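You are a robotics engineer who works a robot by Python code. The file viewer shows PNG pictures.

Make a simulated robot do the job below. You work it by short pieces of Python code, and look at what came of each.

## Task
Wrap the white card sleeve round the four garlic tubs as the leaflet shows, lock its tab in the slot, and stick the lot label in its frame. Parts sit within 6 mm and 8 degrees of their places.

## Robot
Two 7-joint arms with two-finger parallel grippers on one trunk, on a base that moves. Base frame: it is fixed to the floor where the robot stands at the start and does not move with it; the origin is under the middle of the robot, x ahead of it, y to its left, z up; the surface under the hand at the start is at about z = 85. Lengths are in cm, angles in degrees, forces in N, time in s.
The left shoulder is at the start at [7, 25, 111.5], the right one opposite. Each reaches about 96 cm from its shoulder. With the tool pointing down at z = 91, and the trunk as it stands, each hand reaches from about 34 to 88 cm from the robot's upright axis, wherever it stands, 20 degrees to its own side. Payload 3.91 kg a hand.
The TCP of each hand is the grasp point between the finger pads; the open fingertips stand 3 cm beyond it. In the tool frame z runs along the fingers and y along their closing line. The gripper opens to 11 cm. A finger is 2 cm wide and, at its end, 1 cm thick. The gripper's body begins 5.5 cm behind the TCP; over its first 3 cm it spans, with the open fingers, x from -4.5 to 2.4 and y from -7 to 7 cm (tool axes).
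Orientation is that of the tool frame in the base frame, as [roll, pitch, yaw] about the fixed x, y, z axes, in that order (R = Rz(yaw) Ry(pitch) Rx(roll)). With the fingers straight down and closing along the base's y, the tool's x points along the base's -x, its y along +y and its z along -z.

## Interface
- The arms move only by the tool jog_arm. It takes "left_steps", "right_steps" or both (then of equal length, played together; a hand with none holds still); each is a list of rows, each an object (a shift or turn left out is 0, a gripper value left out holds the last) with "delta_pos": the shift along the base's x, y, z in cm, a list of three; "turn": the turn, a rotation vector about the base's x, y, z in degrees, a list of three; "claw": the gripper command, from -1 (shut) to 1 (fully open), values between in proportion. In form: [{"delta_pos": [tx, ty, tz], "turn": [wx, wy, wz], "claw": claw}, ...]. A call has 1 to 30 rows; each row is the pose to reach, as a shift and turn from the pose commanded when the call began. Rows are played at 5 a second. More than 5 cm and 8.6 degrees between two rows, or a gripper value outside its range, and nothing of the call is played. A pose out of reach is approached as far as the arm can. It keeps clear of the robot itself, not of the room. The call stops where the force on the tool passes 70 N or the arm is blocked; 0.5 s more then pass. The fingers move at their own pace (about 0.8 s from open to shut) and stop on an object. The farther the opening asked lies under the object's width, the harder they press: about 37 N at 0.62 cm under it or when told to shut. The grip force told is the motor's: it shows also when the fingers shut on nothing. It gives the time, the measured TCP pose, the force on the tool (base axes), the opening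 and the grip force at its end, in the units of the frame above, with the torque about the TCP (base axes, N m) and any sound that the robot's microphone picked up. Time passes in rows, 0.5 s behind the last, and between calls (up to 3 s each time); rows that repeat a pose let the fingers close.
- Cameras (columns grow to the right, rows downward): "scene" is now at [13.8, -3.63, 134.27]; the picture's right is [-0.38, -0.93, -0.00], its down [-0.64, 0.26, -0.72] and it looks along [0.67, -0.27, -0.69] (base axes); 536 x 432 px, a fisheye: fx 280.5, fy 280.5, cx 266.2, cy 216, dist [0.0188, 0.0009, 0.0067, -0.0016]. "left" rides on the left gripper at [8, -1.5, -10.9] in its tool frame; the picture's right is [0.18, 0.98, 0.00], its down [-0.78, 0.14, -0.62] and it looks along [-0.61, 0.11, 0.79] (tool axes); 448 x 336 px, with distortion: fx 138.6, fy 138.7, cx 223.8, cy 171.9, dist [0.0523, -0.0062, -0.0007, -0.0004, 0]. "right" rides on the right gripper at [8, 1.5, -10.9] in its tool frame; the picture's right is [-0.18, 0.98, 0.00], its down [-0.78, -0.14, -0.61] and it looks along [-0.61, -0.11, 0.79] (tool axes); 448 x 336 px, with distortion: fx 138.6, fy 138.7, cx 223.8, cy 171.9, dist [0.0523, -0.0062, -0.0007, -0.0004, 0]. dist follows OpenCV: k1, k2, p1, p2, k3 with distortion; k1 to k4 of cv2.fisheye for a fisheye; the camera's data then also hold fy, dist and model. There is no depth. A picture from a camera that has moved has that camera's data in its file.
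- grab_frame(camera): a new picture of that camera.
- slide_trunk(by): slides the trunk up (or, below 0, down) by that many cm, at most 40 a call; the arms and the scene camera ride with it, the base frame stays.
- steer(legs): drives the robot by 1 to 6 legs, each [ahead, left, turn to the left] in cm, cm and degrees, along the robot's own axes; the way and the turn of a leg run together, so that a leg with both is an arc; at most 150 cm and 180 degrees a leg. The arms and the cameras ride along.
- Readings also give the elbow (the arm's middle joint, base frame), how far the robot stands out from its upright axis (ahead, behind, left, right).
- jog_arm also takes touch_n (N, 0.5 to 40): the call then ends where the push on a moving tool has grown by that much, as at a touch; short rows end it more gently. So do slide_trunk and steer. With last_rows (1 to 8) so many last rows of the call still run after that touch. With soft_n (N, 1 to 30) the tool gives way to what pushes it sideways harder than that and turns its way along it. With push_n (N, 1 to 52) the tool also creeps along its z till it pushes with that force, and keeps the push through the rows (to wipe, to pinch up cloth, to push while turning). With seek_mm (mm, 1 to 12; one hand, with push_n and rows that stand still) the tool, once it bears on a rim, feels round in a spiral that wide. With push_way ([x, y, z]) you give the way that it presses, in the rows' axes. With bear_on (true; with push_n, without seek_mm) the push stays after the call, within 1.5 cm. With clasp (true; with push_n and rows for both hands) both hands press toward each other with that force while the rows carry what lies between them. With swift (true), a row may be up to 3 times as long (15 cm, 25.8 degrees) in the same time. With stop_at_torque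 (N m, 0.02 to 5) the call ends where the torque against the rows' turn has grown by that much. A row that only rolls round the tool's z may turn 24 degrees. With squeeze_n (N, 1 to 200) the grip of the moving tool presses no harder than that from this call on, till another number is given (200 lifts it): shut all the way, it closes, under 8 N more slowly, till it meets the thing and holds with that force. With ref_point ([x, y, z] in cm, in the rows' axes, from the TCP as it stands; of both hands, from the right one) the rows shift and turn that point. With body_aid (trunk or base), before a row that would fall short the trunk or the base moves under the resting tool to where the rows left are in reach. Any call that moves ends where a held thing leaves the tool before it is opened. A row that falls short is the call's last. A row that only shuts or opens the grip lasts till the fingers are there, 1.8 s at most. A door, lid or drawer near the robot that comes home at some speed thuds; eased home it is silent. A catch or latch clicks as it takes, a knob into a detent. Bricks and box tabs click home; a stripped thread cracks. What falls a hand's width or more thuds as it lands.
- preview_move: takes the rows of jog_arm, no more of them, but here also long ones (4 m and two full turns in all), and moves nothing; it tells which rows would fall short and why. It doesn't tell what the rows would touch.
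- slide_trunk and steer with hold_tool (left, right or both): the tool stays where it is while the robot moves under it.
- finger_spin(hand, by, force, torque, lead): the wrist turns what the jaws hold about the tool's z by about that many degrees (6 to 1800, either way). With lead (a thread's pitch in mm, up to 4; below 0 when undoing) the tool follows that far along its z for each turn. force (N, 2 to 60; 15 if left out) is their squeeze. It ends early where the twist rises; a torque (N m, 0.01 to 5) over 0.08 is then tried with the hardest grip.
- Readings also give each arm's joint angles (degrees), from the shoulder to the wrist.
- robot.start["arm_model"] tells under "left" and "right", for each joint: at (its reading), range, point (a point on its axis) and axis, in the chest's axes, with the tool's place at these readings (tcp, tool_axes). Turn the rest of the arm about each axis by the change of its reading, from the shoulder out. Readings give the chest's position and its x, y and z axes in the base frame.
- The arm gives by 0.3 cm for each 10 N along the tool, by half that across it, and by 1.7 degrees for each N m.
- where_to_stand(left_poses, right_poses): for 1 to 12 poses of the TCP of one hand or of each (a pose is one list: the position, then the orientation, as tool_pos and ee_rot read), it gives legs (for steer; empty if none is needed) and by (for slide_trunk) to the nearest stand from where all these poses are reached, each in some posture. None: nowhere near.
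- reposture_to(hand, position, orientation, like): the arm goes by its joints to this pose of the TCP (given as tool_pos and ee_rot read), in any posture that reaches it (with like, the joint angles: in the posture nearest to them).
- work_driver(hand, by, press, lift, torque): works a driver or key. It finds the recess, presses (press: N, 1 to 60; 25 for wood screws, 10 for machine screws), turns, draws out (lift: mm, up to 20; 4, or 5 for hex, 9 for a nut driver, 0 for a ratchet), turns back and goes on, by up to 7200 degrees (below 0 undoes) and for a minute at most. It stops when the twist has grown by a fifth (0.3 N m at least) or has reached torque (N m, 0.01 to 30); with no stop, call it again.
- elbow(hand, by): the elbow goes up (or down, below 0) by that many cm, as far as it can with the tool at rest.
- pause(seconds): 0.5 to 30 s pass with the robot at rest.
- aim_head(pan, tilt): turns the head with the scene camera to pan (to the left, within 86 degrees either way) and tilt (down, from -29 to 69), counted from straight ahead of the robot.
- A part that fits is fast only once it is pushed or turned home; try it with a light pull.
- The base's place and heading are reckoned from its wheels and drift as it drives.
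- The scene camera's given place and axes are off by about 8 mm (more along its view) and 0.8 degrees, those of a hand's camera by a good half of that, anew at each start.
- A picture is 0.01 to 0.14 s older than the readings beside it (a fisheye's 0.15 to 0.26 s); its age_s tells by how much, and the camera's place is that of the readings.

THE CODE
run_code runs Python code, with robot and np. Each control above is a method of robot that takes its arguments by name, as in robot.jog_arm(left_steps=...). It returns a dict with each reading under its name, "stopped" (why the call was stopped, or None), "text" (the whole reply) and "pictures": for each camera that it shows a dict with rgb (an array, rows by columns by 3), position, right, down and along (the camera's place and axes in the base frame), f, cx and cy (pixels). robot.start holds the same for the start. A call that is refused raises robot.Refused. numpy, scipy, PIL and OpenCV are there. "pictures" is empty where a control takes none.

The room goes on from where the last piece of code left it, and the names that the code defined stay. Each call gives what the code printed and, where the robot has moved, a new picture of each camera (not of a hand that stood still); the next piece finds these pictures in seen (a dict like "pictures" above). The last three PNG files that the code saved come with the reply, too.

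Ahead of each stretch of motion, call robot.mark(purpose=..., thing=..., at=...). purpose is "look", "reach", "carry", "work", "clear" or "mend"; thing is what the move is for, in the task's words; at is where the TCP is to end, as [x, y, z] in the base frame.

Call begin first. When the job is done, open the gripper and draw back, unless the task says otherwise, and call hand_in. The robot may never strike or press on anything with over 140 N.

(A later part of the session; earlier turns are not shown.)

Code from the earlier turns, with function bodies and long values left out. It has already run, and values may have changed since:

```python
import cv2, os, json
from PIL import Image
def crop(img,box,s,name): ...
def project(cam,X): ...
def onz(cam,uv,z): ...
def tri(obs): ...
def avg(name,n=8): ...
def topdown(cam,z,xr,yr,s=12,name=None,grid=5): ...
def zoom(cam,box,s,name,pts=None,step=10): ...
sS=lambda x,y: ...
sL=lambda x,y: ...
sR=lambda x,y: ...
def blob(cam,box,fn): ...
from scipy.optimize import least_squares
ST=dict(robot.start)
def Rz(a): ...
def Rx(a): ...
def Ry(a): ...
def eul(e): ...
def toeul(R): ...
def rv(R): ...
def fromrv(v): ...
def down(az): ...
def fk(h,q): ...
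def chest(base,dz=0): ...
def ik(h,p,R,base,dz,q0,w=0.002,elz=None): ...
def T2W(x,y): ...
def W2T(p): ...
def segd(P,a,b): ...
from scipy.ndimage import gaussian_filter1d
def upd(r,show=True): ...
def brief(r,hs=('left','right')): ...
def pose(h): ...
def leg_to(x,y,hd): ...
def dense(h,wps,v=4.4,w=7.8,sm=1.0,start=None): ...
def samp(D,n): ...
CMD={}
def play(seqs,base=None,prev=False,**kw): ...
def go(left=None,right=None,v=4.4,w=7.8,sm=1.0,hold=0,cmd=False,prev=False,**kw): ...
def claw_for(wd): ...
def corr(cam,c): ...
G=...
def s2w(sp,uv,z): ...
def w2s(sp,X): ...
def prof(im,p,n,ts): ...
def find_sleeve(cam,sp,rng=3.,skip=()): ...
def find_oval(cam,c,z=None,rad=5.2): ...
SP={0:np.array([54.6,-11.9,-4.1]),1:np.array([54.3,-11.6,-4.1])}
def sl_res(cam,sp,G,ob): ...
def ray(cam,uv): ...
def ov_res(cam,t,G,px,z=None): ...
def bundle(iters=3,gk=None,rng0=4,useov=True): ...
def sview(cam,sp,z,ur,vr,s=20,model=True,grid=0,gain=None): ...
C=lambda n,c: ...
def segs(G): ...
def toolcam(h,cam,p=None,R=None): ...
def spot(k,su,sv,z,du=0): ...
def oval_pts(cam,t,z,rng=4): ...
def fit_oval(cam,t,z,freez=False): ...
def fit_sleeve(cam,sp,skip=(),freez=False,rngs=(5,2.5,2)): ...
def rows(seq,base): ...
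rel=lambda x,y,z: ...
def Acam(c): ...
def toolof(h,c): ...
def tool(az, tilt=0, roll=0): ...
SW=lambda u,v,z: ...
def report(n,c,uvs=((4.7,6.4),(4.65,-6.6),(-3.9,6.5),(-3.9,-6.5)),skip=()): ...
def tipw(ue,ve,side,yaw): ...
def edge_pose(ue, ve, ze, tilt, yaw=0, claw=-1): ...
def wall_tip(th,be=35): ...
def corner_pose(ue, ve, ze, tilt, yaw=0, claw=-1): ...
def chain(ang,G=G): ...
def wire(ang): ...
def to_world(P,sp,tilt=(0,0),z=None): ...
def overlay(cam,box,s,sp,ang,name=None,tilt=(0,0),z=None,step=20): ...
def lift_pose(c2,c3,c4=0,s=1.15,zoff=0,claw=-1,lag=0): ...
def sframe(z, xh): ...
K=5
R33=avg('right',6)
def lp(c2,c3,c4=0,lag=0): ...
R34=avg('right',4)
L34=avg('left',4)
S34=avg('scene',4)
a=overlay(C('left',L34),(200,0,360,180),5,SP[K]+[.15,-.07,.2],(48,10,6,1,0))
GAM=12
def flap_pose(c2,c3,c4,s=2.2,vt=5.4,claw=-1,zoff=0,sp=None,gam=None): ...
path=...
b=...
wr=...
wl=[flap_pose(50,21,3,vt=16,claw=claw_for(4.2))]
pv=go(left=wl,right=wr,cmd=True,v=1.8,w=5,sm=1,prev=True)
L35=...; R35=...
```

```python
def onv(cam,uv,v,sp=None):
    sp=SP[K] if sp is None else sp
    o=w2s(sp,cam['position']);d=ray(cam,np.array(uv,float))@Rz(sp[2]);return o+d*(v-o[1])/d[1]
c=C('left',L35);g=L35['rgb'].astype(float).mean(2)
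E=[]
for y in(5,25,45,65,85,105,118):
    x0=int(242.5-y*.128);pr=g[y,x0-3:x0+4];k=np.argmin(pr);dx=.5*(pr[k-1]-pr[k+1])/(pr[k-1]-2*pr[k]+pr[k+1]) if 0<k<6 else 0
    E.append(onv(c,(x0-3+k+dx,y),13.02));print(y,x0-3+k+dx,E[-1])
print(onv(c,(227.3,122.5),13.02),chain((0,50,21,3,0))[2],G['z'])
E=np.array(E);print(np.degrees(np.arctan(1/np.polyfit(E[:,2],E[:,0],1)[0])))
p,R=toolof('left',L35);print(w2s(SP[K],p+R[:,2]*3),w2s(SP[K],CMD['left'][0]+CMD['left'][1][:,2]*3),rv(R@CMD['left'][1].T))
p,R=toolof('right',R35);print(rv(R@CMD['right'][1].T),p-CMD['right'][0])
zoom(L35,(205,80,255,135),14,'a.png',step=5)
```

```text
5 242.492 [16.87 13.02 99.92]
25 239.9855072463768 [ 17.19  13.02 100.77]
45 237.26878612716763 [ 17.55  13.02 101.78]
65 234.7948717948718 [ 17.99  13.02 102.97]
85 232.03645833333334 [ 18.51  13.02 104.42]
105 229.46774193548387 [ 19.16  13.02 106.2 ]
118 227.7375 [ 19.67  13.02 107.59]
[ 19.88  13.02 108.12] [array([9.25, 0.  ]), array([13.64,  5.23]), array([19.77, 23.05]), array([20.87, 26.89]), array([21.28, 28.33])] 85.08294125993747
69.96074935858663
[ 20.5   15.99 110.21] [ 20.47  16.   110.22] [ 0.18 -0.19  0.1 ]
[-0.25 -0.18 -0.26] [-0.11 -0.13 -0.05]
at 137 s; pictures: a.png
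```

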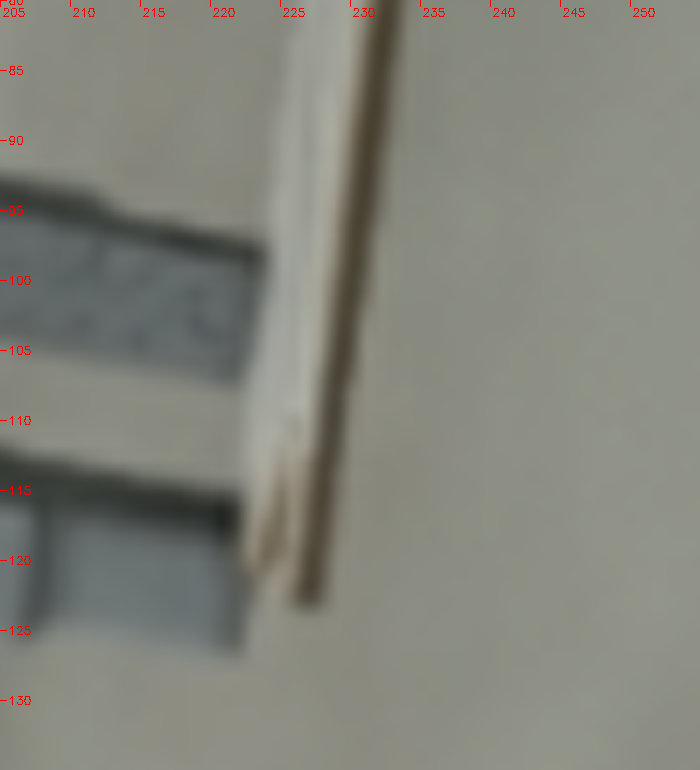

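```python
GAM=0;FS=2.7;VT=5.0
fp=lambda c2,c3,c4,claw=-1,vt=None,**k:flap_pose(c2,c3,c4,s=FS,vt=VT if vt is None else vt,claw=claw,**k)
robot.mark(purpose='reach',thing='flap of the sleeve',at=list(fp(50,21,3.5)[0]))
r=go(left=[fp(50,21,3.5,claw_for(3),vt=11),fp(50,21,3.5,claw_for(2.2))],cmd=True,v=2.5,sm=.7,hold=1);brief(r,['right'])
L36=avg('left',3);R36=avg('right',3);S36=avg('scene',3)
zoom(L36,(150,60,300,200),6,'a.png');zoom(R36,(80,120,260,230),5,'b.png');zoom(S36,(210,90,380,180),6,'c.png')
```

```text
t=139.1 stop=None
 left p=[ 75.97  -7.14 110.83] e=[-89.9  74.2 176.2] F=[-0.7 -0.8  0.3] M=[0.   0.01 0.01] open=2.18 grip=0.0 q=[ 87.6  35.  -97.5  97.2  12.8  28.8  87.6] elb=[ 60.36  44.45 116.66] ["left joints allow a turn about the tool's z of: [320.0, -120.0]"]
t=139.1 stop=None
 right p=[ 73.23 -14.88 113.88] e=[179.6 -74.2  -3.5] F=[1.5 1.4 1.1] M=[-0.01 -0.02 -0.28] open=6.85 grip=37.4 q=[ 112.6   36.7 -112.   133.3 -156.5   87.4  107.8] elb=[ 51.27 -48.41 130.36] ["left joints allow a turn about the tool's z of: [320.0, -120.0]"]
at 139 s; pictures: scene, left, a.png, b.png, c.png
```

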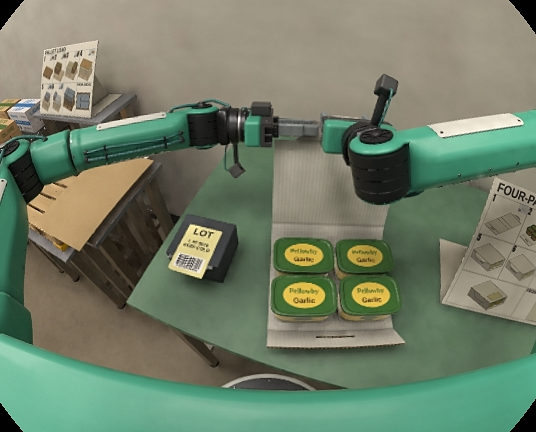

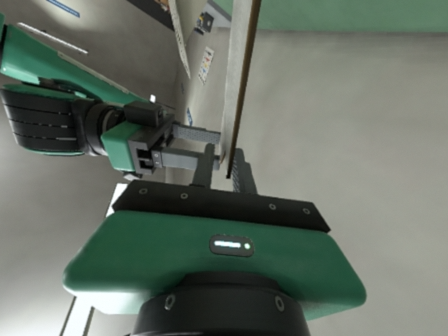

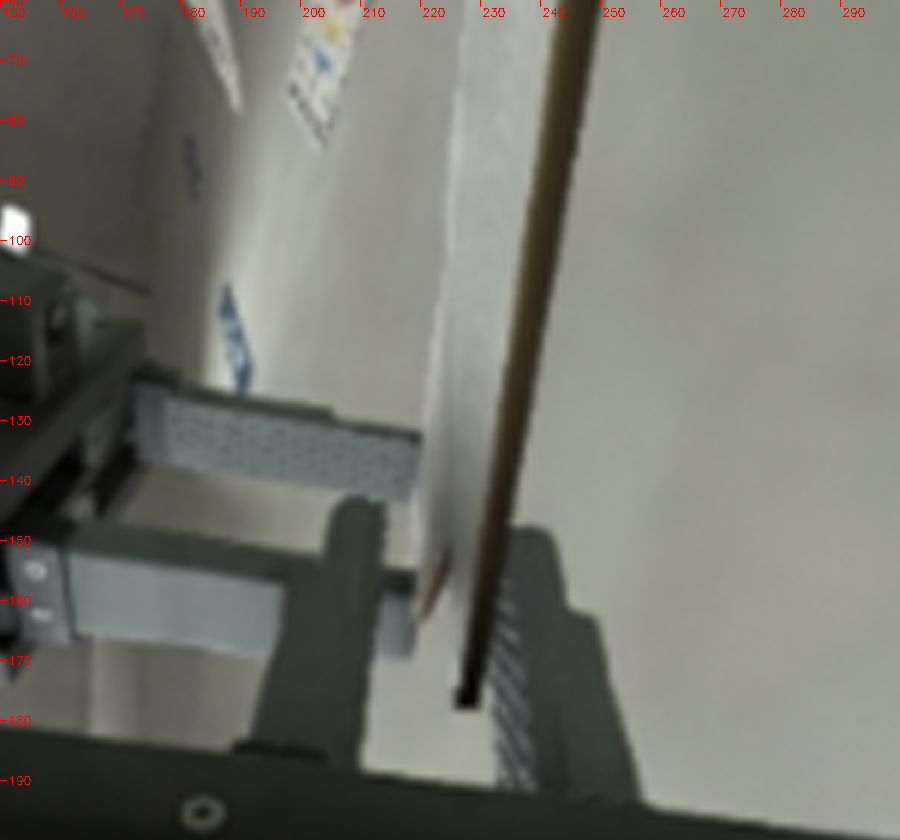

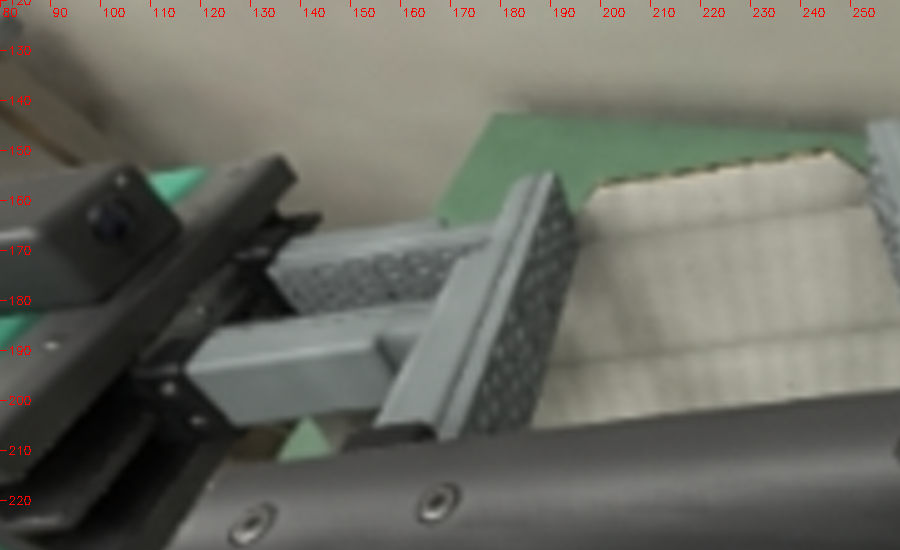

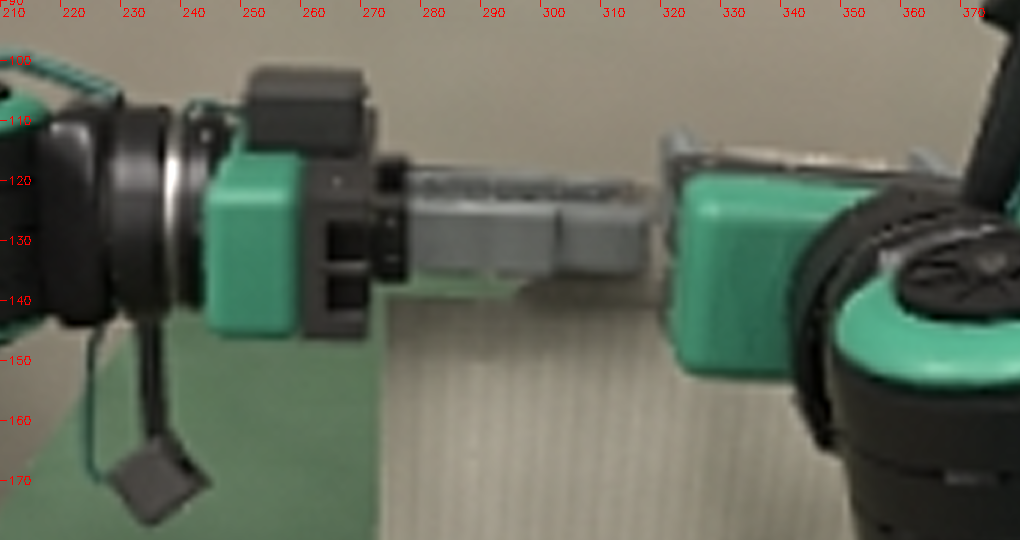

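```python
r=play({'left':[(*CMD['left'],-1.)]*3},base=CMD,squeeze_n=200)
if 0.02<=ST['left_opening']<.5:
    robot.mark(purpose='clear',thing='tab of the sleeve',at=list(SW(6,-24,116)))
    p,R=CMD['right'];co=claw_for(8.2)
    r=play({'right':[(p,R,co),(p,R,co),(p-R[:,2]*1.2,R,co)]},base=CMD)
    brief(r,['left'])
    L37=avg('left',3);R37=avg('right',3)
    zoom(L37,(150,60,300,200),6,'a.png');zoom(R37,(80,120,300,230),5,'b.png')
```

```text
t=140.1 stop=None
 left p=[ 75.91  -7.08 110.87] e=[-89.8  74.2 176.2] F=[-0.9 -0.4  0.5] M=[-0.03  0.01 -0.03] open=0.17 grip=36.7 q=[ 87.6  35.  -97.5  97.4  12.8  28.8  87.6] elb=[ 60.21  44.9  116.74] ["left joints allow a turn about the tool's z of: [320.0, -120.0]"]
t=142.2 stop=None
 right p=[ 72.02 -14.75 114.37] e=[179.4 -74.1  -3. ] F=[-0.4 -0.1 -0.5] M=[0.   0.   0.01] open=8.23 grip=0.0 q=[ 113.5   36.7 -112.1  135.1 -155.8   88.3  108.4] elb=[ 51.25 -48.62 131.15] ["right joints allow a turn about the tool's z of: [80.0, -310.0]"]
t=142.2 stop=None
 left p=[ 76.06  -7.07 110.86] e=[-89.9  74.5 176.3] F=[0.4 0.3 0.2] M=[-0.02  0.08  0.  ] open=0.17 grip=37.2 q=[ 87.5  35.  -97.5  97.1  12.7  28.9  87.4] elb=[ 60.04  44.51 116.48] ["right joints allow a turn about the tool's z of: [80.0, -310.0]"]
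at 142 s; pictures: scene, right, left, a.png, b.png
```

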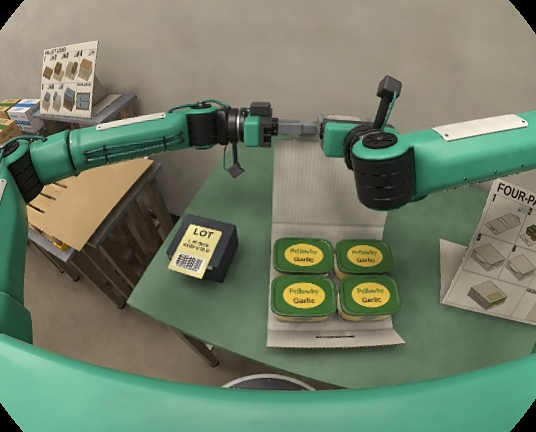

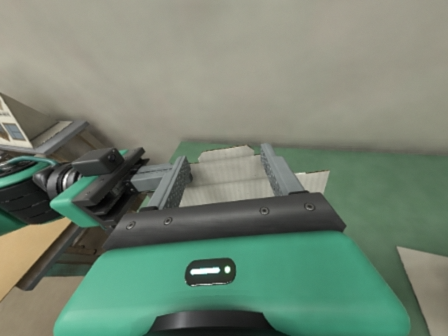

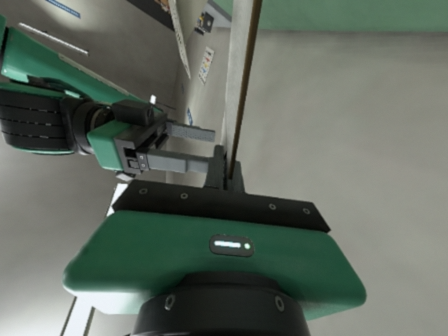

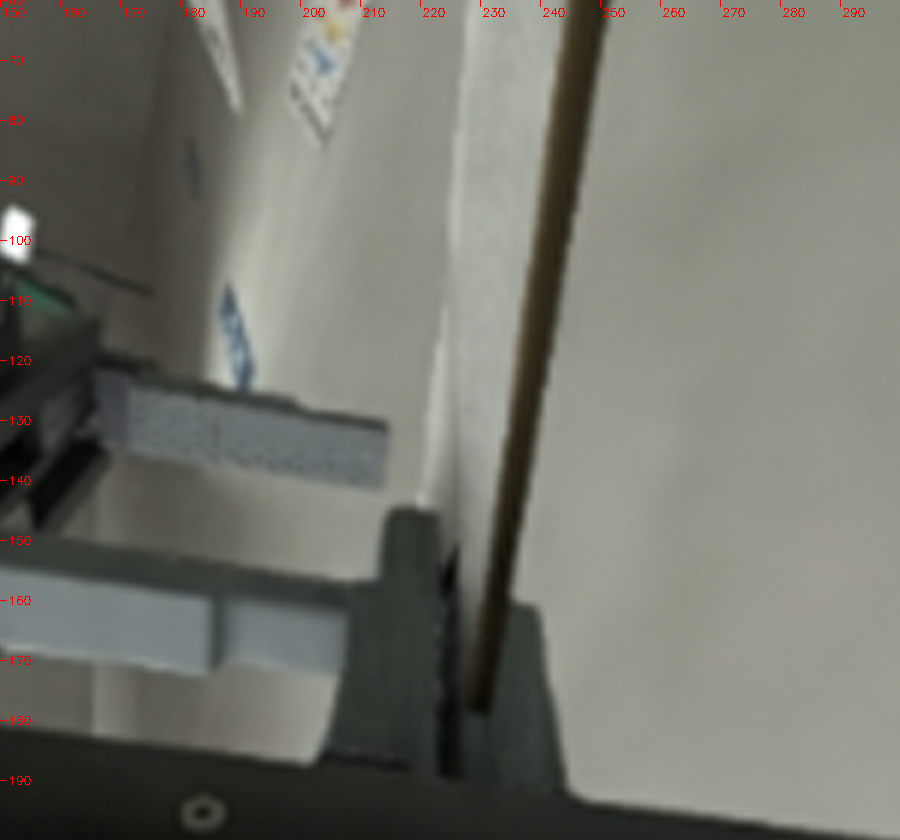

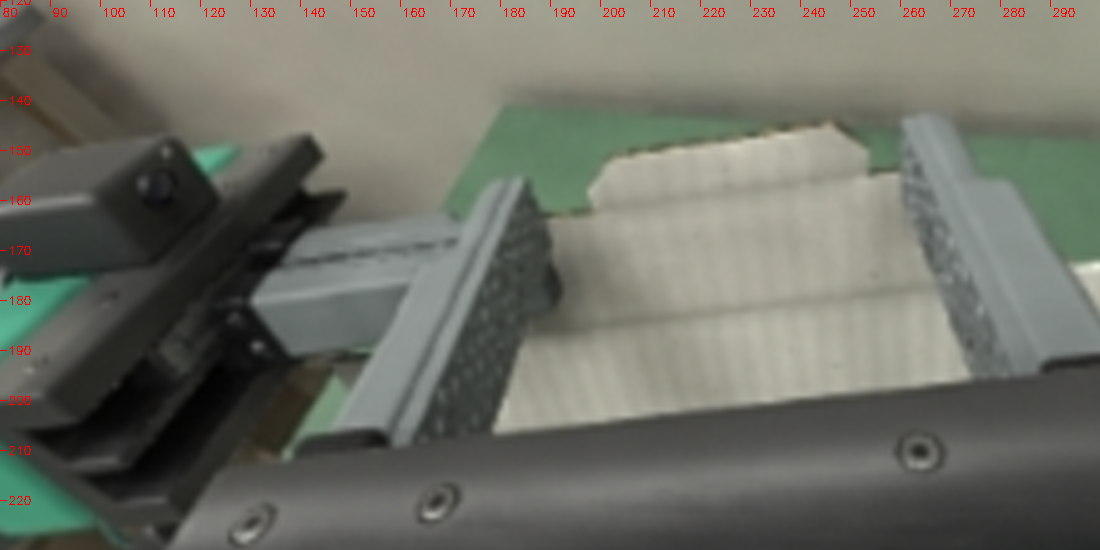

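```python
def rtip(u,v,h,tilt,yaw=0,claw=-1,pt=(0,0,3)):
    R=tool(SP[K][2]+yaw,tilt);return (SW(u,v,G['z']+h)-R@np.array(pt,float),R,claw)
for u0,v0 in((-62,4),(-65,4),(-65,10),(-68,8)):
    b=[*SW(u0,v0,0)[:2],SP[K][2]];print('stand',u0,v0)
    q=np.array(ST['left_joint angles'])
    for cc in[(62,24,3),(90,45,3),(90,80,3),(90,60,130)]:
        p,R,_=fp(*cc);q,e,pts=ik('left',p,R,b,6,q);print(' L',cc,q,round(e,2),w2s(SP[K],pts[3]))
    q=np.array(ST['right_joint angles'])
    for a in[(-16,0,20,78),(-17,0,12,83),(-15,0,9,83),(0,-6,14,35),(-5,-6,7,25)]:
        p,R,_=rtip(*a);q,e,pts=ik('right',p,R,b,6,q);print(' R',a,q,round(e,2),w2s(SP[K],pts[3]))
```

```text
stand -62 4
 L (62, 24, 3) [ 89.31  26.58 -97.39  59.     7.67  58.    83.1 ] 0.0 [-18.24  44.94 116.82]
 L (90, 45, 3) [ 72.12  47.57 -82.43 105.24  -9.6   32.93  38.  ] 0.0 [-27.71  56.99 108.98]
 L (90, 80, 3) [ 49.83  48.09 -73.25 108.74 -21.28  32.33  -2.14] 0.0 [-32.96  57.27  99.72]
 L (90, 60, 130) [ 40.79  39.04 -51.44 101.74 -44.62  43.74 -86.89] 0.0 [-32.93  52.75  93.99]
 R (-16, 0, 20, 78) [ 115.98    1.12 -124.41  142.78 -146.74  114.    145.8 ] 0.0 [-18.49 -20.29 134.14]
 R (-17, 0, 12, 83) [ 114.9   -20.06 -142.38  137.3  -142.33  114.    171.  ] 0.31 [-20.58  -6.3  131.8 ]
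 R (-15, 0, 9, 83) [ 109.52  -18.32 -146.    132.7  -147.47  114.    169.01] 0.24 [-18.93  -7.54 128.61]
 R (0, -6, 14, 35) [ 121.7    24.28 -128.47  114.81 -112.18   55.94   98.43] 0.0 [-22.74 -36.17 136.08]
 R (-5, -6, 7, 25) [ 116.36   23.61 -129.96  117.05 -109.     54.76   99.03] 0.0 [-21.   -35.77 133.04]
stand -65 4
 L (62, 24, 3) [ 89.    21.39 -97.74  47.95   7.92  63.82  83.84] 0.0 [-19.93  41.55 116.6 ]
 L (90, 45, 3) [ 73.13  45.02 -82.57  99.37  -9.08  36.22  37.94] 0.0 [-29.39  55.69 109.1 ]
 L (90, 80, 3) [ 51.97  45.86 -73.47 103.52 -20.27  35.21  -2.03] 0.0 [-34.45  56.15  99.89]
 L (90, 60, 130) [ 43.49  36.76 -51.91  95.98 -43.18  46.44 -88.32] 0.0 [-34.21  51.45  94.37]
 R (-16, 0, 20, 78) [ 107.58   10.   -119.83  139.67 -157.09  114.    131.47] 0.0 [-19.81 -26.41 128.69]
 R (-17, 0, 12, 83) [ 111.98  -13.04 -142.37  134.51 -150.23  114.    163.16] 0.0 [-21.48 -10.95 130.62]
 R (-15, 0, 9, 83) [ 108.13  -12.73 -146.    129.83 -154.12  112.2   162.63] 0.0 [-20.58 -11.27 128.1 ]
 R (0, -6, 14, 35) [ 117.14   25.66 -124.25  109.52 -111.88   57.88   92.42] 0.0 [-24.72 -36.99 133.42]
 R (-5, -6, 7, 25) [ 112.21   25.32 -125.77  111.9  -108.12   57.15   92.74] 0.0 [-23.39 -36.8  130.5 ]
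stand -65 10
 L (62, 24, 3) [ 88.83  15.84 -97.56  46.26   8.28  59.96  83.79] 0.0 [-18.88  43.82 116.48]
 L (90, 45, 3) [ 72.98  38.02 -82.4   98.25 -12.04  30.55  40.28] 0.0 [-26.48  57.87 108.16]
 L (90, 80, 3) [ 52.27  38.57 -73.95 102.39 -25.99  29.81   2.56] 0.0 [-31.8   58.22  98.03]
 L (90, 60, 130) [ 44.74  30.14 -53.93  94.86 -49.25  42.38 -84.39] 0.0 [-32.05  53.46  93.15]
 R (-16, 0, 20, 78) [ 106.68   18.48 -123.28  143.   -163.    113.88  128.96] 1.46 [-20.78 -26.26 127.64]
 R (-17, 0, 12, 83) [ 110.44   -1.15 -146.    140.57 -161.1   114.    158.24] 0.9 [-19.92 -13.24 130.03]
 R (-15, 0, 9, 83) [ 105.24    0.34 -146.    135.06 -163.    114.    155.39] 1.2 [-18.9  -14.29 126.55]
 R (0, -6, 14, 35) [ 116.56   34.96 -124.13  112.45 -114.14   57.84   86.68] 0.0 [-27.28 -36.73 131.73]
 R (-5, -6, 7, 25) [ 111.89   34.76 -126.12  114.86 -110.49   57.38   86.96] 0.0 [-26.16 -36.64 129.15]
stand -68 8
 L (62, 24, 3) [ 88.29  10.61 -98.27  31.61   8.58  69.31  84.9 ] 0.0 [-21.23  38.23 116.08]
 L (90, 45, 3) [ 73.87  37.89 -82.42  92.59 -10.39  35.97  39.19] 0.0 [-29.29  55.8  108.63]
 L (90, 80, 3) [ 53.98  38.85 -73.69  97.42 -22.77  34.69   0.61] 0.0 [-34.33  56.38  98.89]
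 L (90, 60, 130) [ 46.79  30.09 -53.38  89.27 -45.48  46.54 -87.64] 0.0 [-34.18  51.44  94.1 ]
 R (-16, 0, 20, 78) [ 109.37   18.84 -123.99  140.27 -163.    106.68  128.56] 0.0 [-24.36 -28.51 129.33]
 R (-17, 0, 12, 83) [ 109.43   -0.96 -144.85  135.26 -163.    112.52  154.89] 0.0 [-22.71 -15.35 129.38]
 R (-15, 0, 9, 83) [ 106.26   -1.27 -146.    130.02 -163.    110.14  154.68] 0.69 [-22.11 -15.17 127.23]
 R (0, -6, 14, 35) [ 113.97   31.31 -121.86  106.07 -112.29   57.68   84.01] 0.0 [-28.49 -36.5  130.93]
 R (-5, -6, 7, 25) [ 109.51   31.31 -123.59  108.61 -108.14   57.58   84.  ] 0.0 [-27.55 -36.53 128.31]
at 142 s; pictures: none, as the robot has not moved
```

```python
p,R=CMD['right']
wr=[(p-R[:,2]*3+Rz(SP[K][2])@[0,-.5,1],None,None),(SW(8.5,-3,115),tool(SP[K][2],58),-1)]
wl=[fp(50,21,3.5),fp(56,23,3),fp(64,25,3)]
pv=go(left=wl,right=wr,cmd=True,v=2,w=4,prev=True)
robot.mark(purpose='work',thing='fold the top of the sleeve over the tubs',at=list(fp(88,86,-6)[0]))
if 'fall short' not in pv['text']:
    r=go(left=wl,right=wr,cmd=True,v=2,w=4,sm=.8)
    S38=avg('scene',4)
    b=[*SW(-65,5,0)[:2],SP[K][2]]
    r=upd(robot.steer(legs=[leg_to(*b)],hold_tool='left'),False);brief(r);print(ST['robot x, y, heading'],b)
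    S39=avg('scene',6);L39=avg('left',3);R39=avg('right',4)
    print(toolof('left',L39)[0],CMD['left'][0],rv(toolof('left',L39)[1]@CMD['left'][1].T))
    overlay(C('scene',S39),(220,60,380,260),5,SP[K]+[.1,-.1,.05],(48,64,25,3,0),'c.png',z=85.27)
```

```text
preview 8 right hand would fall short: row 7, 8 (row 7: joint 4 at its end (1 is at the shoulder); short by 1.2 cm and 2.0 degrees; the last pose is in reach with the trunk moved by -5.0 cm; with body_aid the robot looks for a place from which the rows are in reach)
at 142 s; pictures: scene
```

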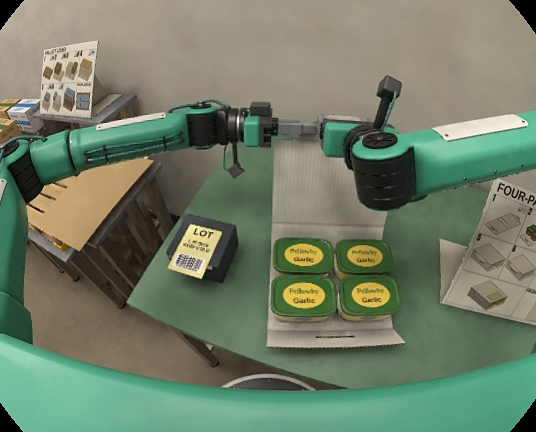

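```python
wr=[(p-R[:,2]*3+[0,0,2],None,None),(SW(10,0,121),tool(SP[K][2],48),-1)]
wl=[fp(50,21,3.5),fp(56,23,3),fp(64,25,3)]
pv=go(left=wl,right=wr,cmd=True,v=2,w=4,prev=True)
if 'fall short' not in pv['text']:
    r=go(left=wl,right=wr,cmd=True,v=2,w=4,sm=.8)
    S38=avg('scene',4)
    b=[*SW(-65,5,0)[:2],SP[K][2]]
    r=upd(robot.steer(legs=[leg_to(*b)],hold_tool='left'),False);brief(r);print(ST['robot x, y, heading'],b)
    S39=avg('scene',6);L39=avg('left',3);R39=avg('right',4)
    print(toolof('left',L39)[0],CMD['left'][0],rv(toolof('left',L39)[1]@CMD['left'][1].T))
    overlay(C('scene',S39),(220,60,380,260),5,SP[K]+[.1,-.1,.05],(48,64,25,3,0),'c.png',z=85.27)
```

```text
preview 11 every row is in reach
t=144.7 stop=None
 left p=[ 67.98  -6.54 113.03] e=[88.3 88.1 -5.4] F=[1.4 0.7 4.4] M=[-0.2   0.04 -0.04] open=0.17 grip=36.8 q=[ 85.4  40.6 -92.6 113.1   6.6  17.7  75.3] elb=[ 58.01  47.86 115.6 ]
 right p=[ 64.54 -14.29 120.83] e=[-179.8  -48.2   -3.8] F=[-0.5  0.5 -0.1] M=[-0.01  0.03  0.04] open=0.0 grip=28.5 q=[ 124.5   39.6  -95.5  134.3 -107.7   87.4   95.7] elb=[ 47.34 -49.85 136.35] ["left joints allow a turn about the tool's z of: [310.0, -150.0]", "right joints allow a turn about the tool's z of: [80.0, -270.0]"]
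t=150.7 stop=None
 left p=[ 67.81  -6.82 113.01] e=[86.1 88.  -7.7] F=[1.6 0.3 4.4] M=[-0.02  0.05  0.  ] open=0.17 grip=36.7 q=[ 88.2  22.9 -95.6  53.    6.1  60.2  80.8] elb=[ 37.04  31.22 117.18]
 right p=[ 37.9  -19.98 120.89] e=[-179.9  -48.3   -4. ] F=[-0.4  0.2  0.6] M=[-0.01  0.    0.01] open=0.0 grip=28.7 q=[ 124.5   39.6  -95.4  134.3 -107.7   87.5   95.7] elb=[ 20.28 -55.47 136.59] []
[-10.1, -4.68, -3.6] [np.float64(-9.837035974966351), np.float64(-4.522029097144123), np.float64(-3.73)]
[ 67.77  -6.73 112.85] [ 67.77  -6.57 112.77] [-0.06  0.02 -0.12]
at 151 s; pictures: scene, right, left, c.png
```

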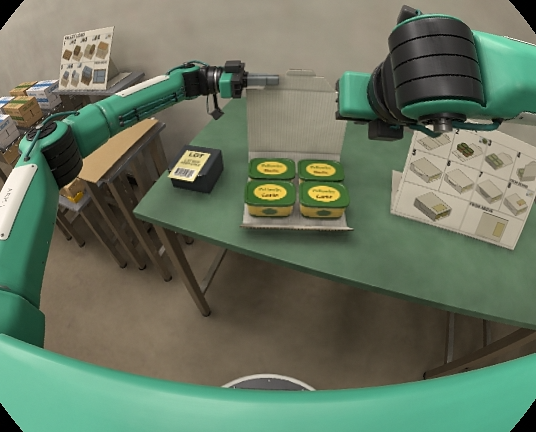

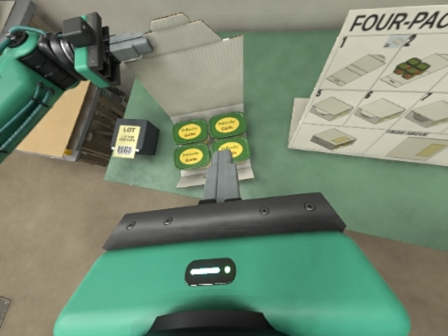

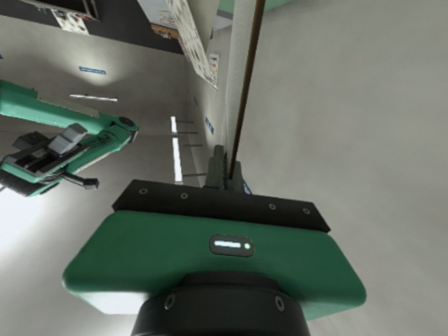

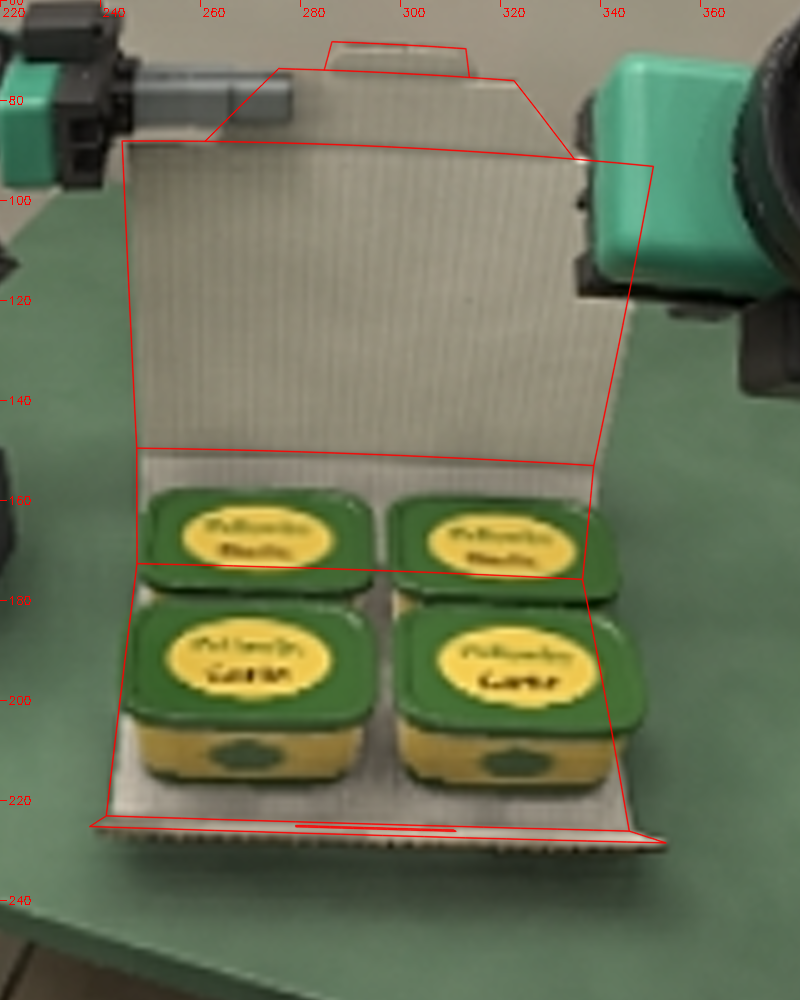

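```python
SP[6]=SP[5]+[0,-.16,0];K=6
CMD['right']=toolof('right',R39)
wl=[fp(*a) for a in((70,28,3),(76,32,3),(81,37,3),(85,43,3),(87,50,2),(88,58,1),(88,66,0),(88,74,-2),(88,80,-5),(88,86,-8))]
wr=[rtip(-20,-3,24,54),rtip(-19,0,14.5,58)]
pv=go(left=wl,right=wr,cmd=True,v=2.2,w=5,prev=True)
if 'fall short' not in pv['text']:
    r=go(left=wl,right=wr,cmd=True,v=2.2,w=5,sm=1,hold=2)
    S40=avg('scene',6);L40=avg('left',4);R40=avg('right',4)
    overlay(C('right',R40),(60,0,400,200),3.5,SP[K],(46,88,86,-8,0),'a.png',z=85.3)
    overlay(C('left',L40),(100,0,448,230),3.3,SP[K],(46,88,86,-8,0),'b.png')
    overlay(C('scene',S40),(160,120,380,280),5,SP[K]+[.1,-.1,.05],(46,88,86,-8,0),'c.png',z=85.27)
```

```text
preview 18 right hand would fall short: row 9, 10, 11, 12 (row 9: joint 4 at its end (1 is at the shoulder); short by 0.8 cm and 0.0 degrees; another posture of the arm reaches the last pose; with body_aid the robot looks for a place from which the rows are in reach)
at 151 s; pictures: scene
```

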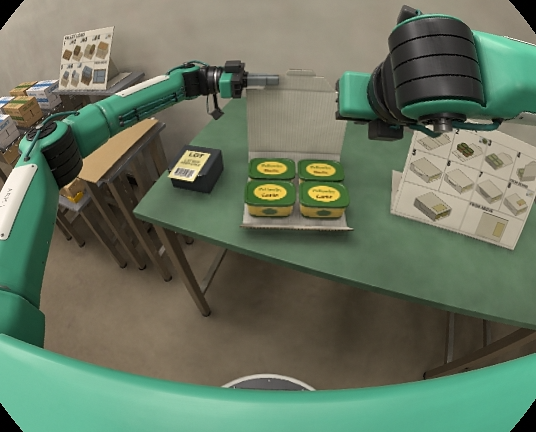

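```python
wr=[rtip(-15.5,-1,28,52),rtip(-17.5,0.5,20,56),rtip(-17.5,0,14,58)]
pv=go(left=wl,right=wr,cmd=True,v=2.2,w=5,prev=True)
# clearance of the right tip from the swinging tab, row by row
Dl=dense('left',wl,2.2,5,1,CMD['left']);Dr=dense('right',wr,2.2,5,1,CMD['right']);n=int(np.ceil(max(Dl[3],Dr[3])))
print([round(float(np.linalg.norm((w2s(SP[K],a[0]+a[1]@[-2.8,0,0])-w2s(SP[K],b[0]+b[1]@[0,0,3]))[[0,2]])),1) for a,b in zip(samp(Dl,n),samp(Dr,n))])
if 'fall short' not in pv['text']:
    r=go(left=wl,right=wr,cmd=True,v=2.2,w=5,sm=1,hold=2)
    S40=avg('scene',6);L40=avg('left',4);R40=avg('right',4)
    overlay(C('right',R40),(60,0,400,200),3.5,SP[K],(46,88,86,-8,0),'a.png',z=85.3)
    overlay(C('left',L40),(100,0,448,230),3.3,SP[K],(46,88,86,-8,0),'b.png')
    overlay(C('scene',S40),(160,120,380,280),5,SP[K]+[.1,-.1,.05],(46,88,86,-8,0),'c.png',z=85.27)
```

```text
preview 18 every row is in reach
[26.3, 24.6, 22.3, 20.1, 18.0, 16.0, 14.2, 12.4, 10.9, 9.4, 8.1, 6.9, 5.8, 5.0, 4.4, 4.3, 4.6, 4.8]
t=155.5 stop=None
 left p=[43.47 -5.15 94.78] e=[90.  14.  -3.5] F=[-0.7  2.8  1.5] M=[-0.02 -0.14 -0.02] open=0.17 grip=37.2 q=[ 53.   44.  -76.6 101.7 -17.5  34.1   0.7] elb=[ 24.69  44.57 100.86]
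 right p=[ 34.69 -12.68 100.74] e=[-179.8  -58.    -3.9] F=[ 1.   0.3 -0.7] M=[-0.01  0.01  0.06] open=0.0 grip=28.6 q=[ 104.6   15.4 -118.1  139.7 -145.9  100.3  130.1] elb=[ 32.67 -41.5  127.36] ["left joints allow a turn about the tool's z of: [210.0, -230.0]", "right joints allow a turn about the tool's z of: [70.0, -140.0]"]
at 155 s; pictures: scene, right, left, a.png, b.png, c.png
```

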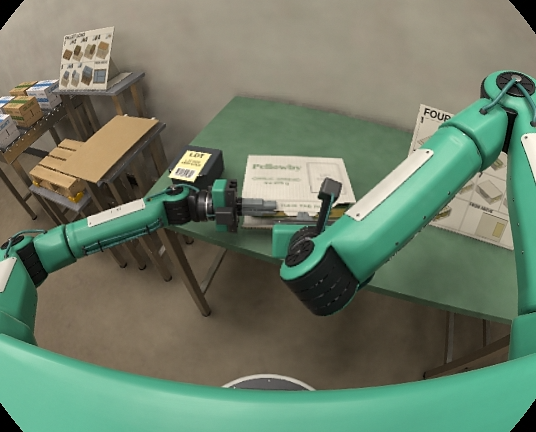

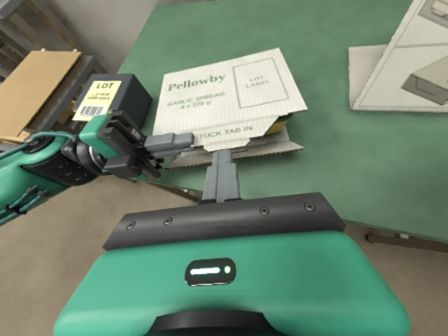

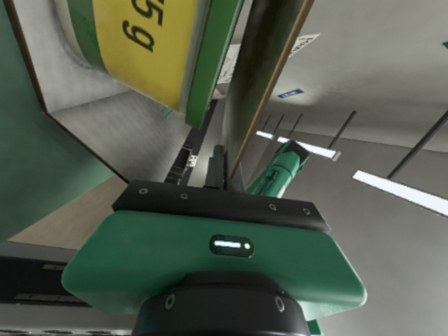

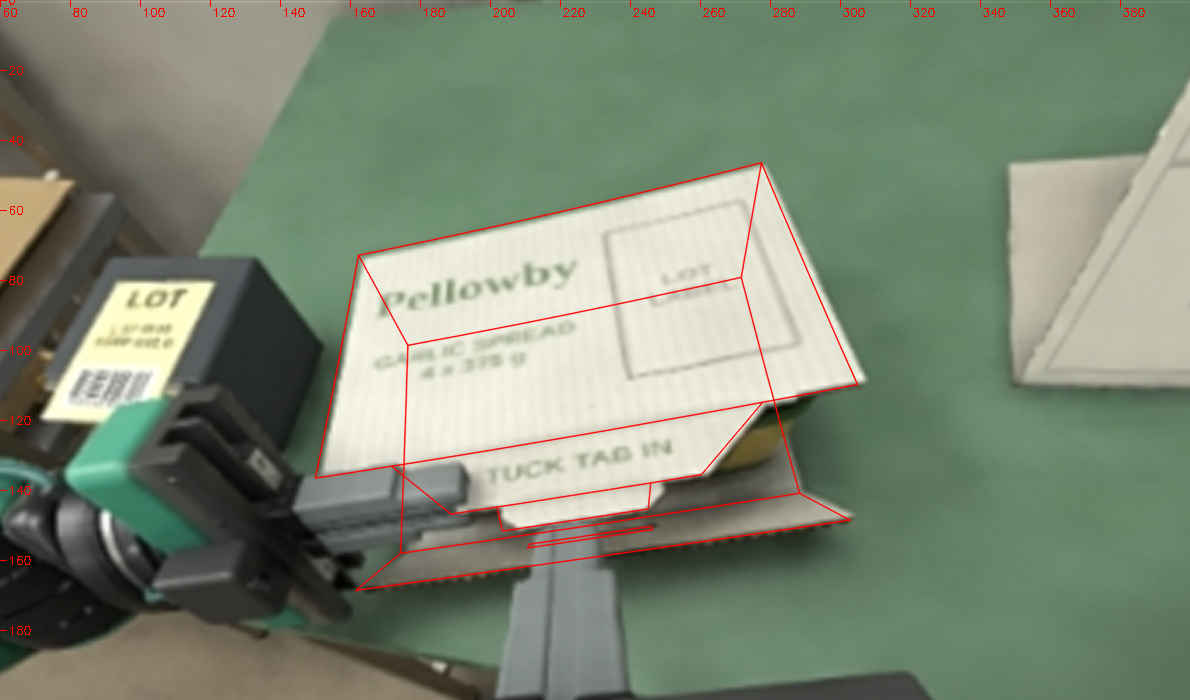

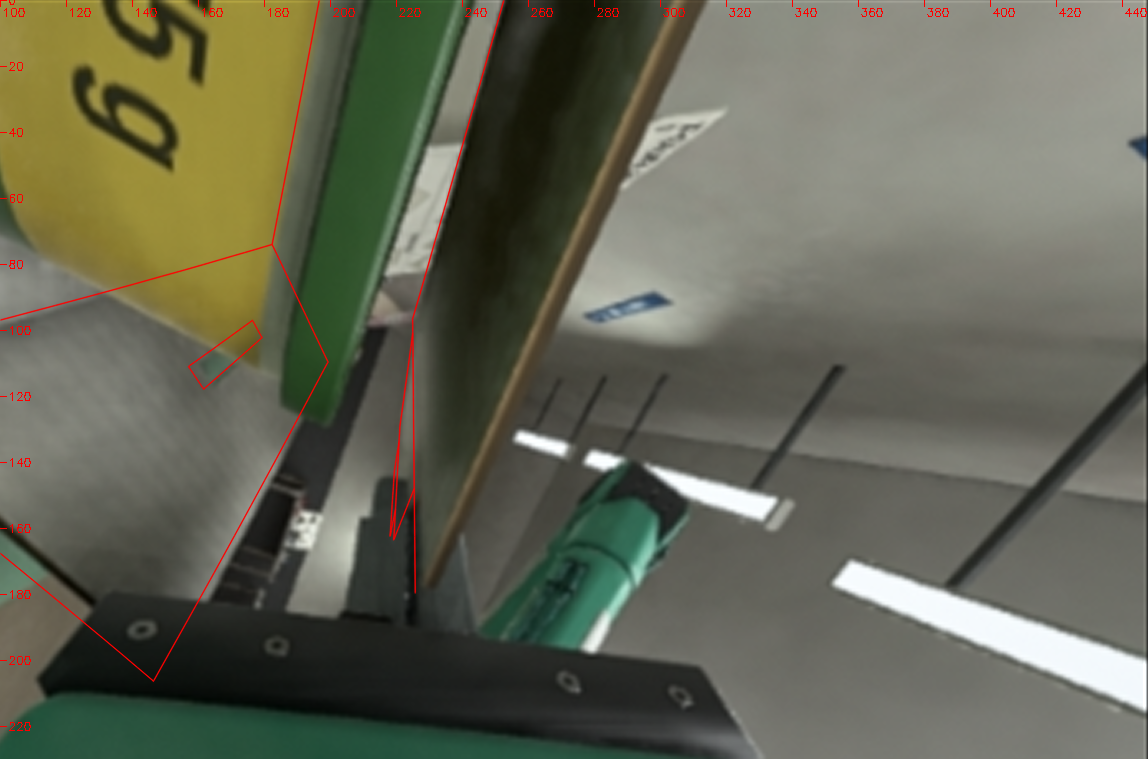

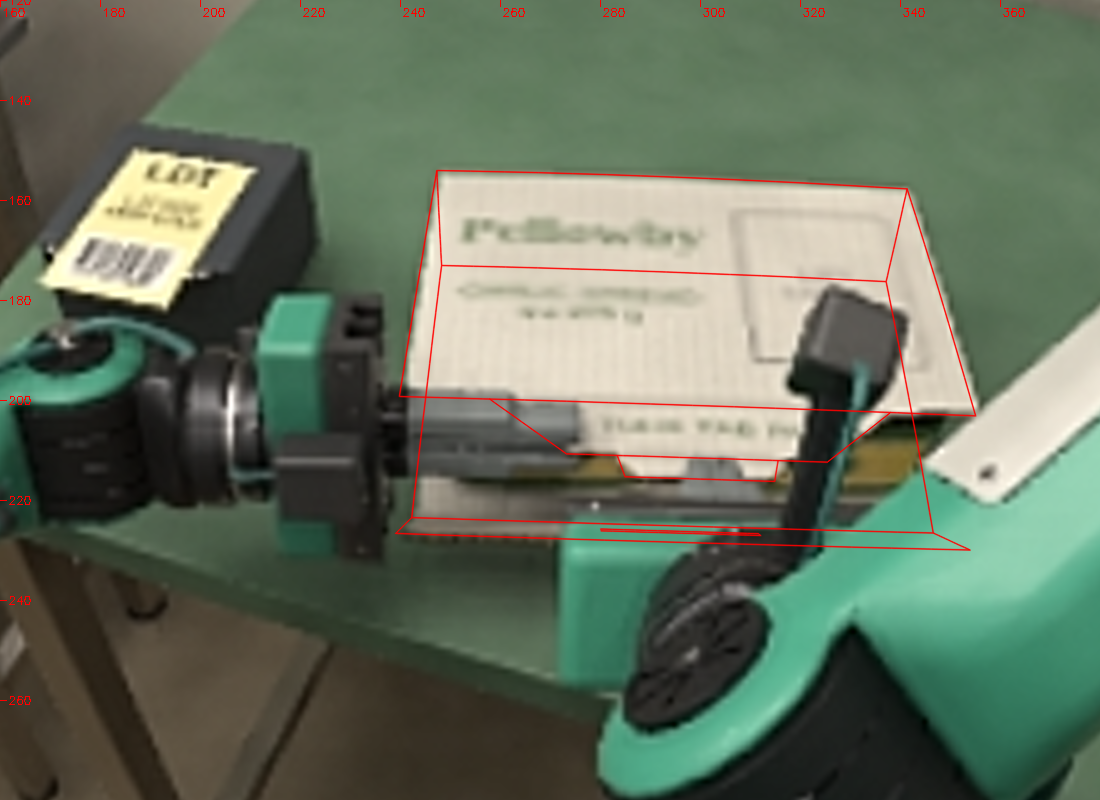

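```python
def edge_obs(cam,A,B,ins,N=14,rng=3,mind=5,t0=.1,t1=.9,line=False):
    """points on the image edge near the 3D segment A-B; ins is a 3D point on the bright side"""
    im=cam['rgb'].astype(float);H,Wd=im.shape[:2];ts=np.arange(-rng-2,rng+2.01,.25);out=[]
    for s in t0+(t1-t0)*(np.arange(N)+.5)/N:
        X=A+(B-A)*s;p=project(cam,X);tt=project(cam,X+(B-A)*.01)-p;tt/=np.linalg.norm(tt)+1e-9;n=np.array([-tt[1],tt[0]])
        n*=np.sign(n@(project(cam,X+(ins-X)*.02)-p))
        if not(5<p[0]<Wd-6 and 5<p[1]<H-6): continue
        g=((prof(im,p,n,ts)+prof(im,p+tt*.7,n,ts)+prof(im,p-tt*.7,n,ts))/3)[:,0]
        dg=gaussian_filter1d(g,3,order=2)*10 if line else gaussian_filter1d(g,2,order=1);k=np.argmax(dg[8:-8])+8
        if dg[k]<mind or k in(8,len(ts)-9): continue
        out.append(p+n*(ts[k]+.125*(dg[k-1]-dg[k+1])/(dg[k-1]-2*dg[k]+dg[k+1])))
    return np.array(out).reshape(-1,2)
def line_res(cam,A,B,px):
    if len(px)==0: return np.zeros(0)
    n=np.cross(A-cam['position'],B-cam['position']);n/=np.linalg.norm(n);return ray(cam,px)@n*cam['f']
def fit_model(cams,model,x0,prior,rngs=(4,2.5,2)):
    """model(x)-> list of (A,B,inside,kwargs) per camera"""
    x=np.array(x0,float)
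    for rng in rngs:
        obs=[[edge_obs(c,A,B,I,rng=rng,**kw) for A,B,I,kw in model(x,i)] for i,c in enumerate(cams)]
        f=lambda y:np.concatenate([line_res(c,A,B,px) for i,c in enumerate(cams) for (A,B,I,kw),px in zip(model(y,i),obs[i])]+[(y-x0)/np.array(prior)*.3])
        s=least_squares(f,x,loss='soft_l1',f_scale=.3);x=s.x
    print('n',[[len(o) for o in ob] for ob in obs],'med',np.median(abs(s.fun)).round(2));return x
def show_model(cam,segsW,box,s,name=None):
    im=zoom(cam,box,s,None)
    for A,B,*_ in segsW:
        uv=(project(cam,A+(B-A)*np.linspace(0,1,15)[:,None])-box[:2])*s
        if np.abs(uv).max()<8000: cv2.polylines(im,[np.round(uv*8).astype(np.int32)],False,(255,0,0),1,cv2.LINE_AA,3)
    if name: Image.fromarray(im).save(name)
    return im
def topmodel(x,i=0,tab=True):
    # x: u,v,h of c4 (outer face), top angle, flap angle, yaw, roll
    Rm=Rz(SP[K][2]+x[5])@Rx(x[6]);o=SW(x[0],x[1],G['z']+x[2]);d=lambda a:np.array([np.cos(np.radians(a)),0,np.sin(np.radians(a))]);ev=np.array([0,1.,0])
    T=lambda s,v:o+Rm@(d(x[3])*s+ev*v);Fl=lambda s,v:o+Rm@(d(x[4])*s+ev*v);w=G['W']/2;m=T(-9,0);mf=Fl(2,0)
    S=[(T(-G['Lt'],w),T(0,w),m,{}),(T(-G['Lt'],-w),T(0,-w),m,{}),(T(-G['Lt'],-w),T(-G['Lt'],w),m,{}),(T(0,-9),T(0,-w),m,dict(N=5,t0=.2,t1=.8)),(T(0,9.5),T(0,w),m,dict(N=4,t0=.2,t1=.8)),
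       (Fl(0,-9),Fl(4,-5.53),mf,dict(N=8)),(Fl(4,-5.5),Fl(4,-3.55),mf,dict(N=3,t0=.3,t1=.7))]
    if tab: S+=[(Fl(5.5,-2.7),Fl(5.5,2.7),mf,dict(N=8))]
    return S
c=C('right',R40)
x=fit_model([c],topmodel,[-9.26,0,9.2,174,166,0,0],[2,2,2,5,2,3,2]);print(x)
show_model(c,topmodel(x),(140,35,320,170),6,'a.png')
p,R=toolof('right',R40);print('right tip',w2s(SP[K],p+R[:,2]*3)-[0,0,G['z']],w2s(SP[K],CMD['right'][0]+CMD['right'][1][:,2]*3)-[0,0,G['z']])
print(chain((0,88,86,-8,0))[2])
```

```text
n [[14, 14, 14, 5, 4, 8, 3, 8]] med 0.07
[ -9.27  -0.31   9.14 173.07 166.76  -0.03   0.1 ]
right tip [-17.64  -0.1   13.98] [-17.5  -0.   14. ]
[array([9.25, 0.  ]), array([9.48, 6.82]), array([-9.26,  8.79]), array([-13.14,   9.76]), array([-14.58,  10.12])]
at 155 s; pictures: a.png
```

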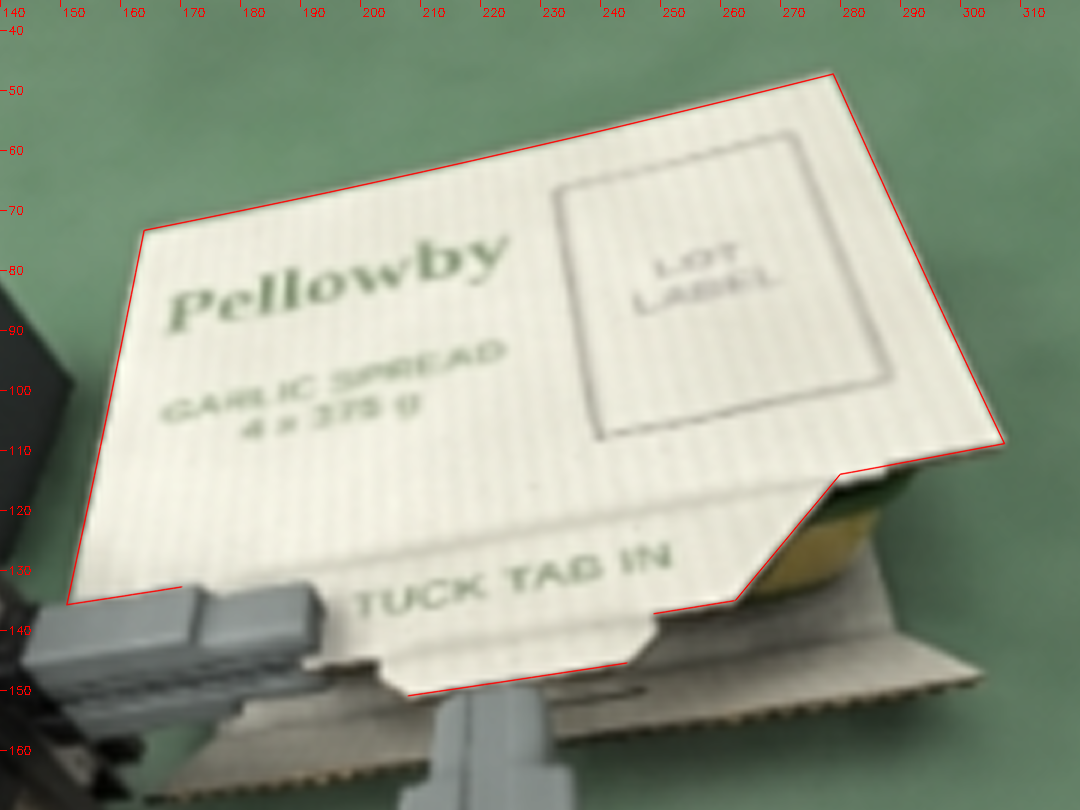

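```python
CMD['right']=(toolof('right',R40)[0],CMD['right'][1])
al=np.radians(166.5);ea=np.array([np.cos(al),np.sin(al)]);eb=np.array([-np.sin(al),np.cos(al)])
H5=np.array([x[0],x[2]])+4.0*ea+.2*eb;print(H5,ea,eb)
def wp_tab(a,b,edge):
    q=H5+a*ea+b*eb;return rtip(q[0],-.3,q[1],58,0,-1,(edge,0,3))
arc=lambda ph,r=1.05:(r*np.cos(np.radians(ph))+.2*np.sin(np.radians(ph)),r*np.sin(np.radians(ph))-.2*np.cos(np.radians(ph)))
robot.mark(purpose='work',thing='bend the tab',at=list(wp_tab(*arc(152),1)[0]))
r=go(right=[wp_tab(1.0,-1.4,-1),wp_tab(1.0,-.6,-1)],cmd=True,v=2,sm=.5)
wr=[wp_tab(1.0,0,-1),wp_tab(1.0,.7,-1),wp_tab(.5,-.2,1),wp_tab(.48,.8,1)]+[wp_tab(*arc(ph),1) for ph in(90,105,120,135,152)]
r=go(right=wr,cmd=True,v=.42,sm=.3,hold=3);brief(r,['left'])
L41=avg('left',4);R41=avg('right',4);S41=avg('scene',4)
zoom(R41,(160,100,300,190),7,'a.png');zoom(L41,(160,110,290,200),7,'b.png');zoom(S41,(240,180,360,240),8,'c.png')
```

```text
[-13.21   9.88] [-0.97  0.23] [-0.23 -0.97]
t=156.6 stop=None
 right p=[ 38.96 -13.03  98.31] e=[-179.8  -58.    -3.8] F=[-0.1  0.6  0.4] M=[-0.05  0.02  0.03] open=0.0 grip=28.6 q=[ 103.3   17.5 -121.5  133.6 -150.4   93.6  127.2] elb=[ 32.55 -43.06 126.61] ["right joints allow a turn about the tool's z of: [70.0, -330.0]"]
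t=159.9 stop=None
 right p=[ 39.1  -12.94  94.67] e=[-179.6  -57.7   -3.7] F=[-4.5  0.7 -1.8] M=[0.   0.03 0.03] open=0.0 grip=28.6 q=[  99.5   16.3 -124.6  131.4 -154.9   93.4  128.8] elb=[ 33.17 -42.1  124.06] ["right joints allow a turn about the tool's z of: [60.0, -330.0]"]
t=159.9 stop=None
 left p=[43.58 -5.29 95.04] e=[89.9 14.  -3.4] F=[5.1 0.  3.1] M=[-0.01 -0.12  0.02] open=0.17 grip=37.3 q=[ 53.1  43.9 -76.5 101.6 -17.4  34.    0.8] elb=[ 24.99  44.59 100.81] ["right joints allow a turn about the tool's z of: [60.0, -330.0]"]
at 160 s; pictures: scene, right, a.png, b.png, c.png
```

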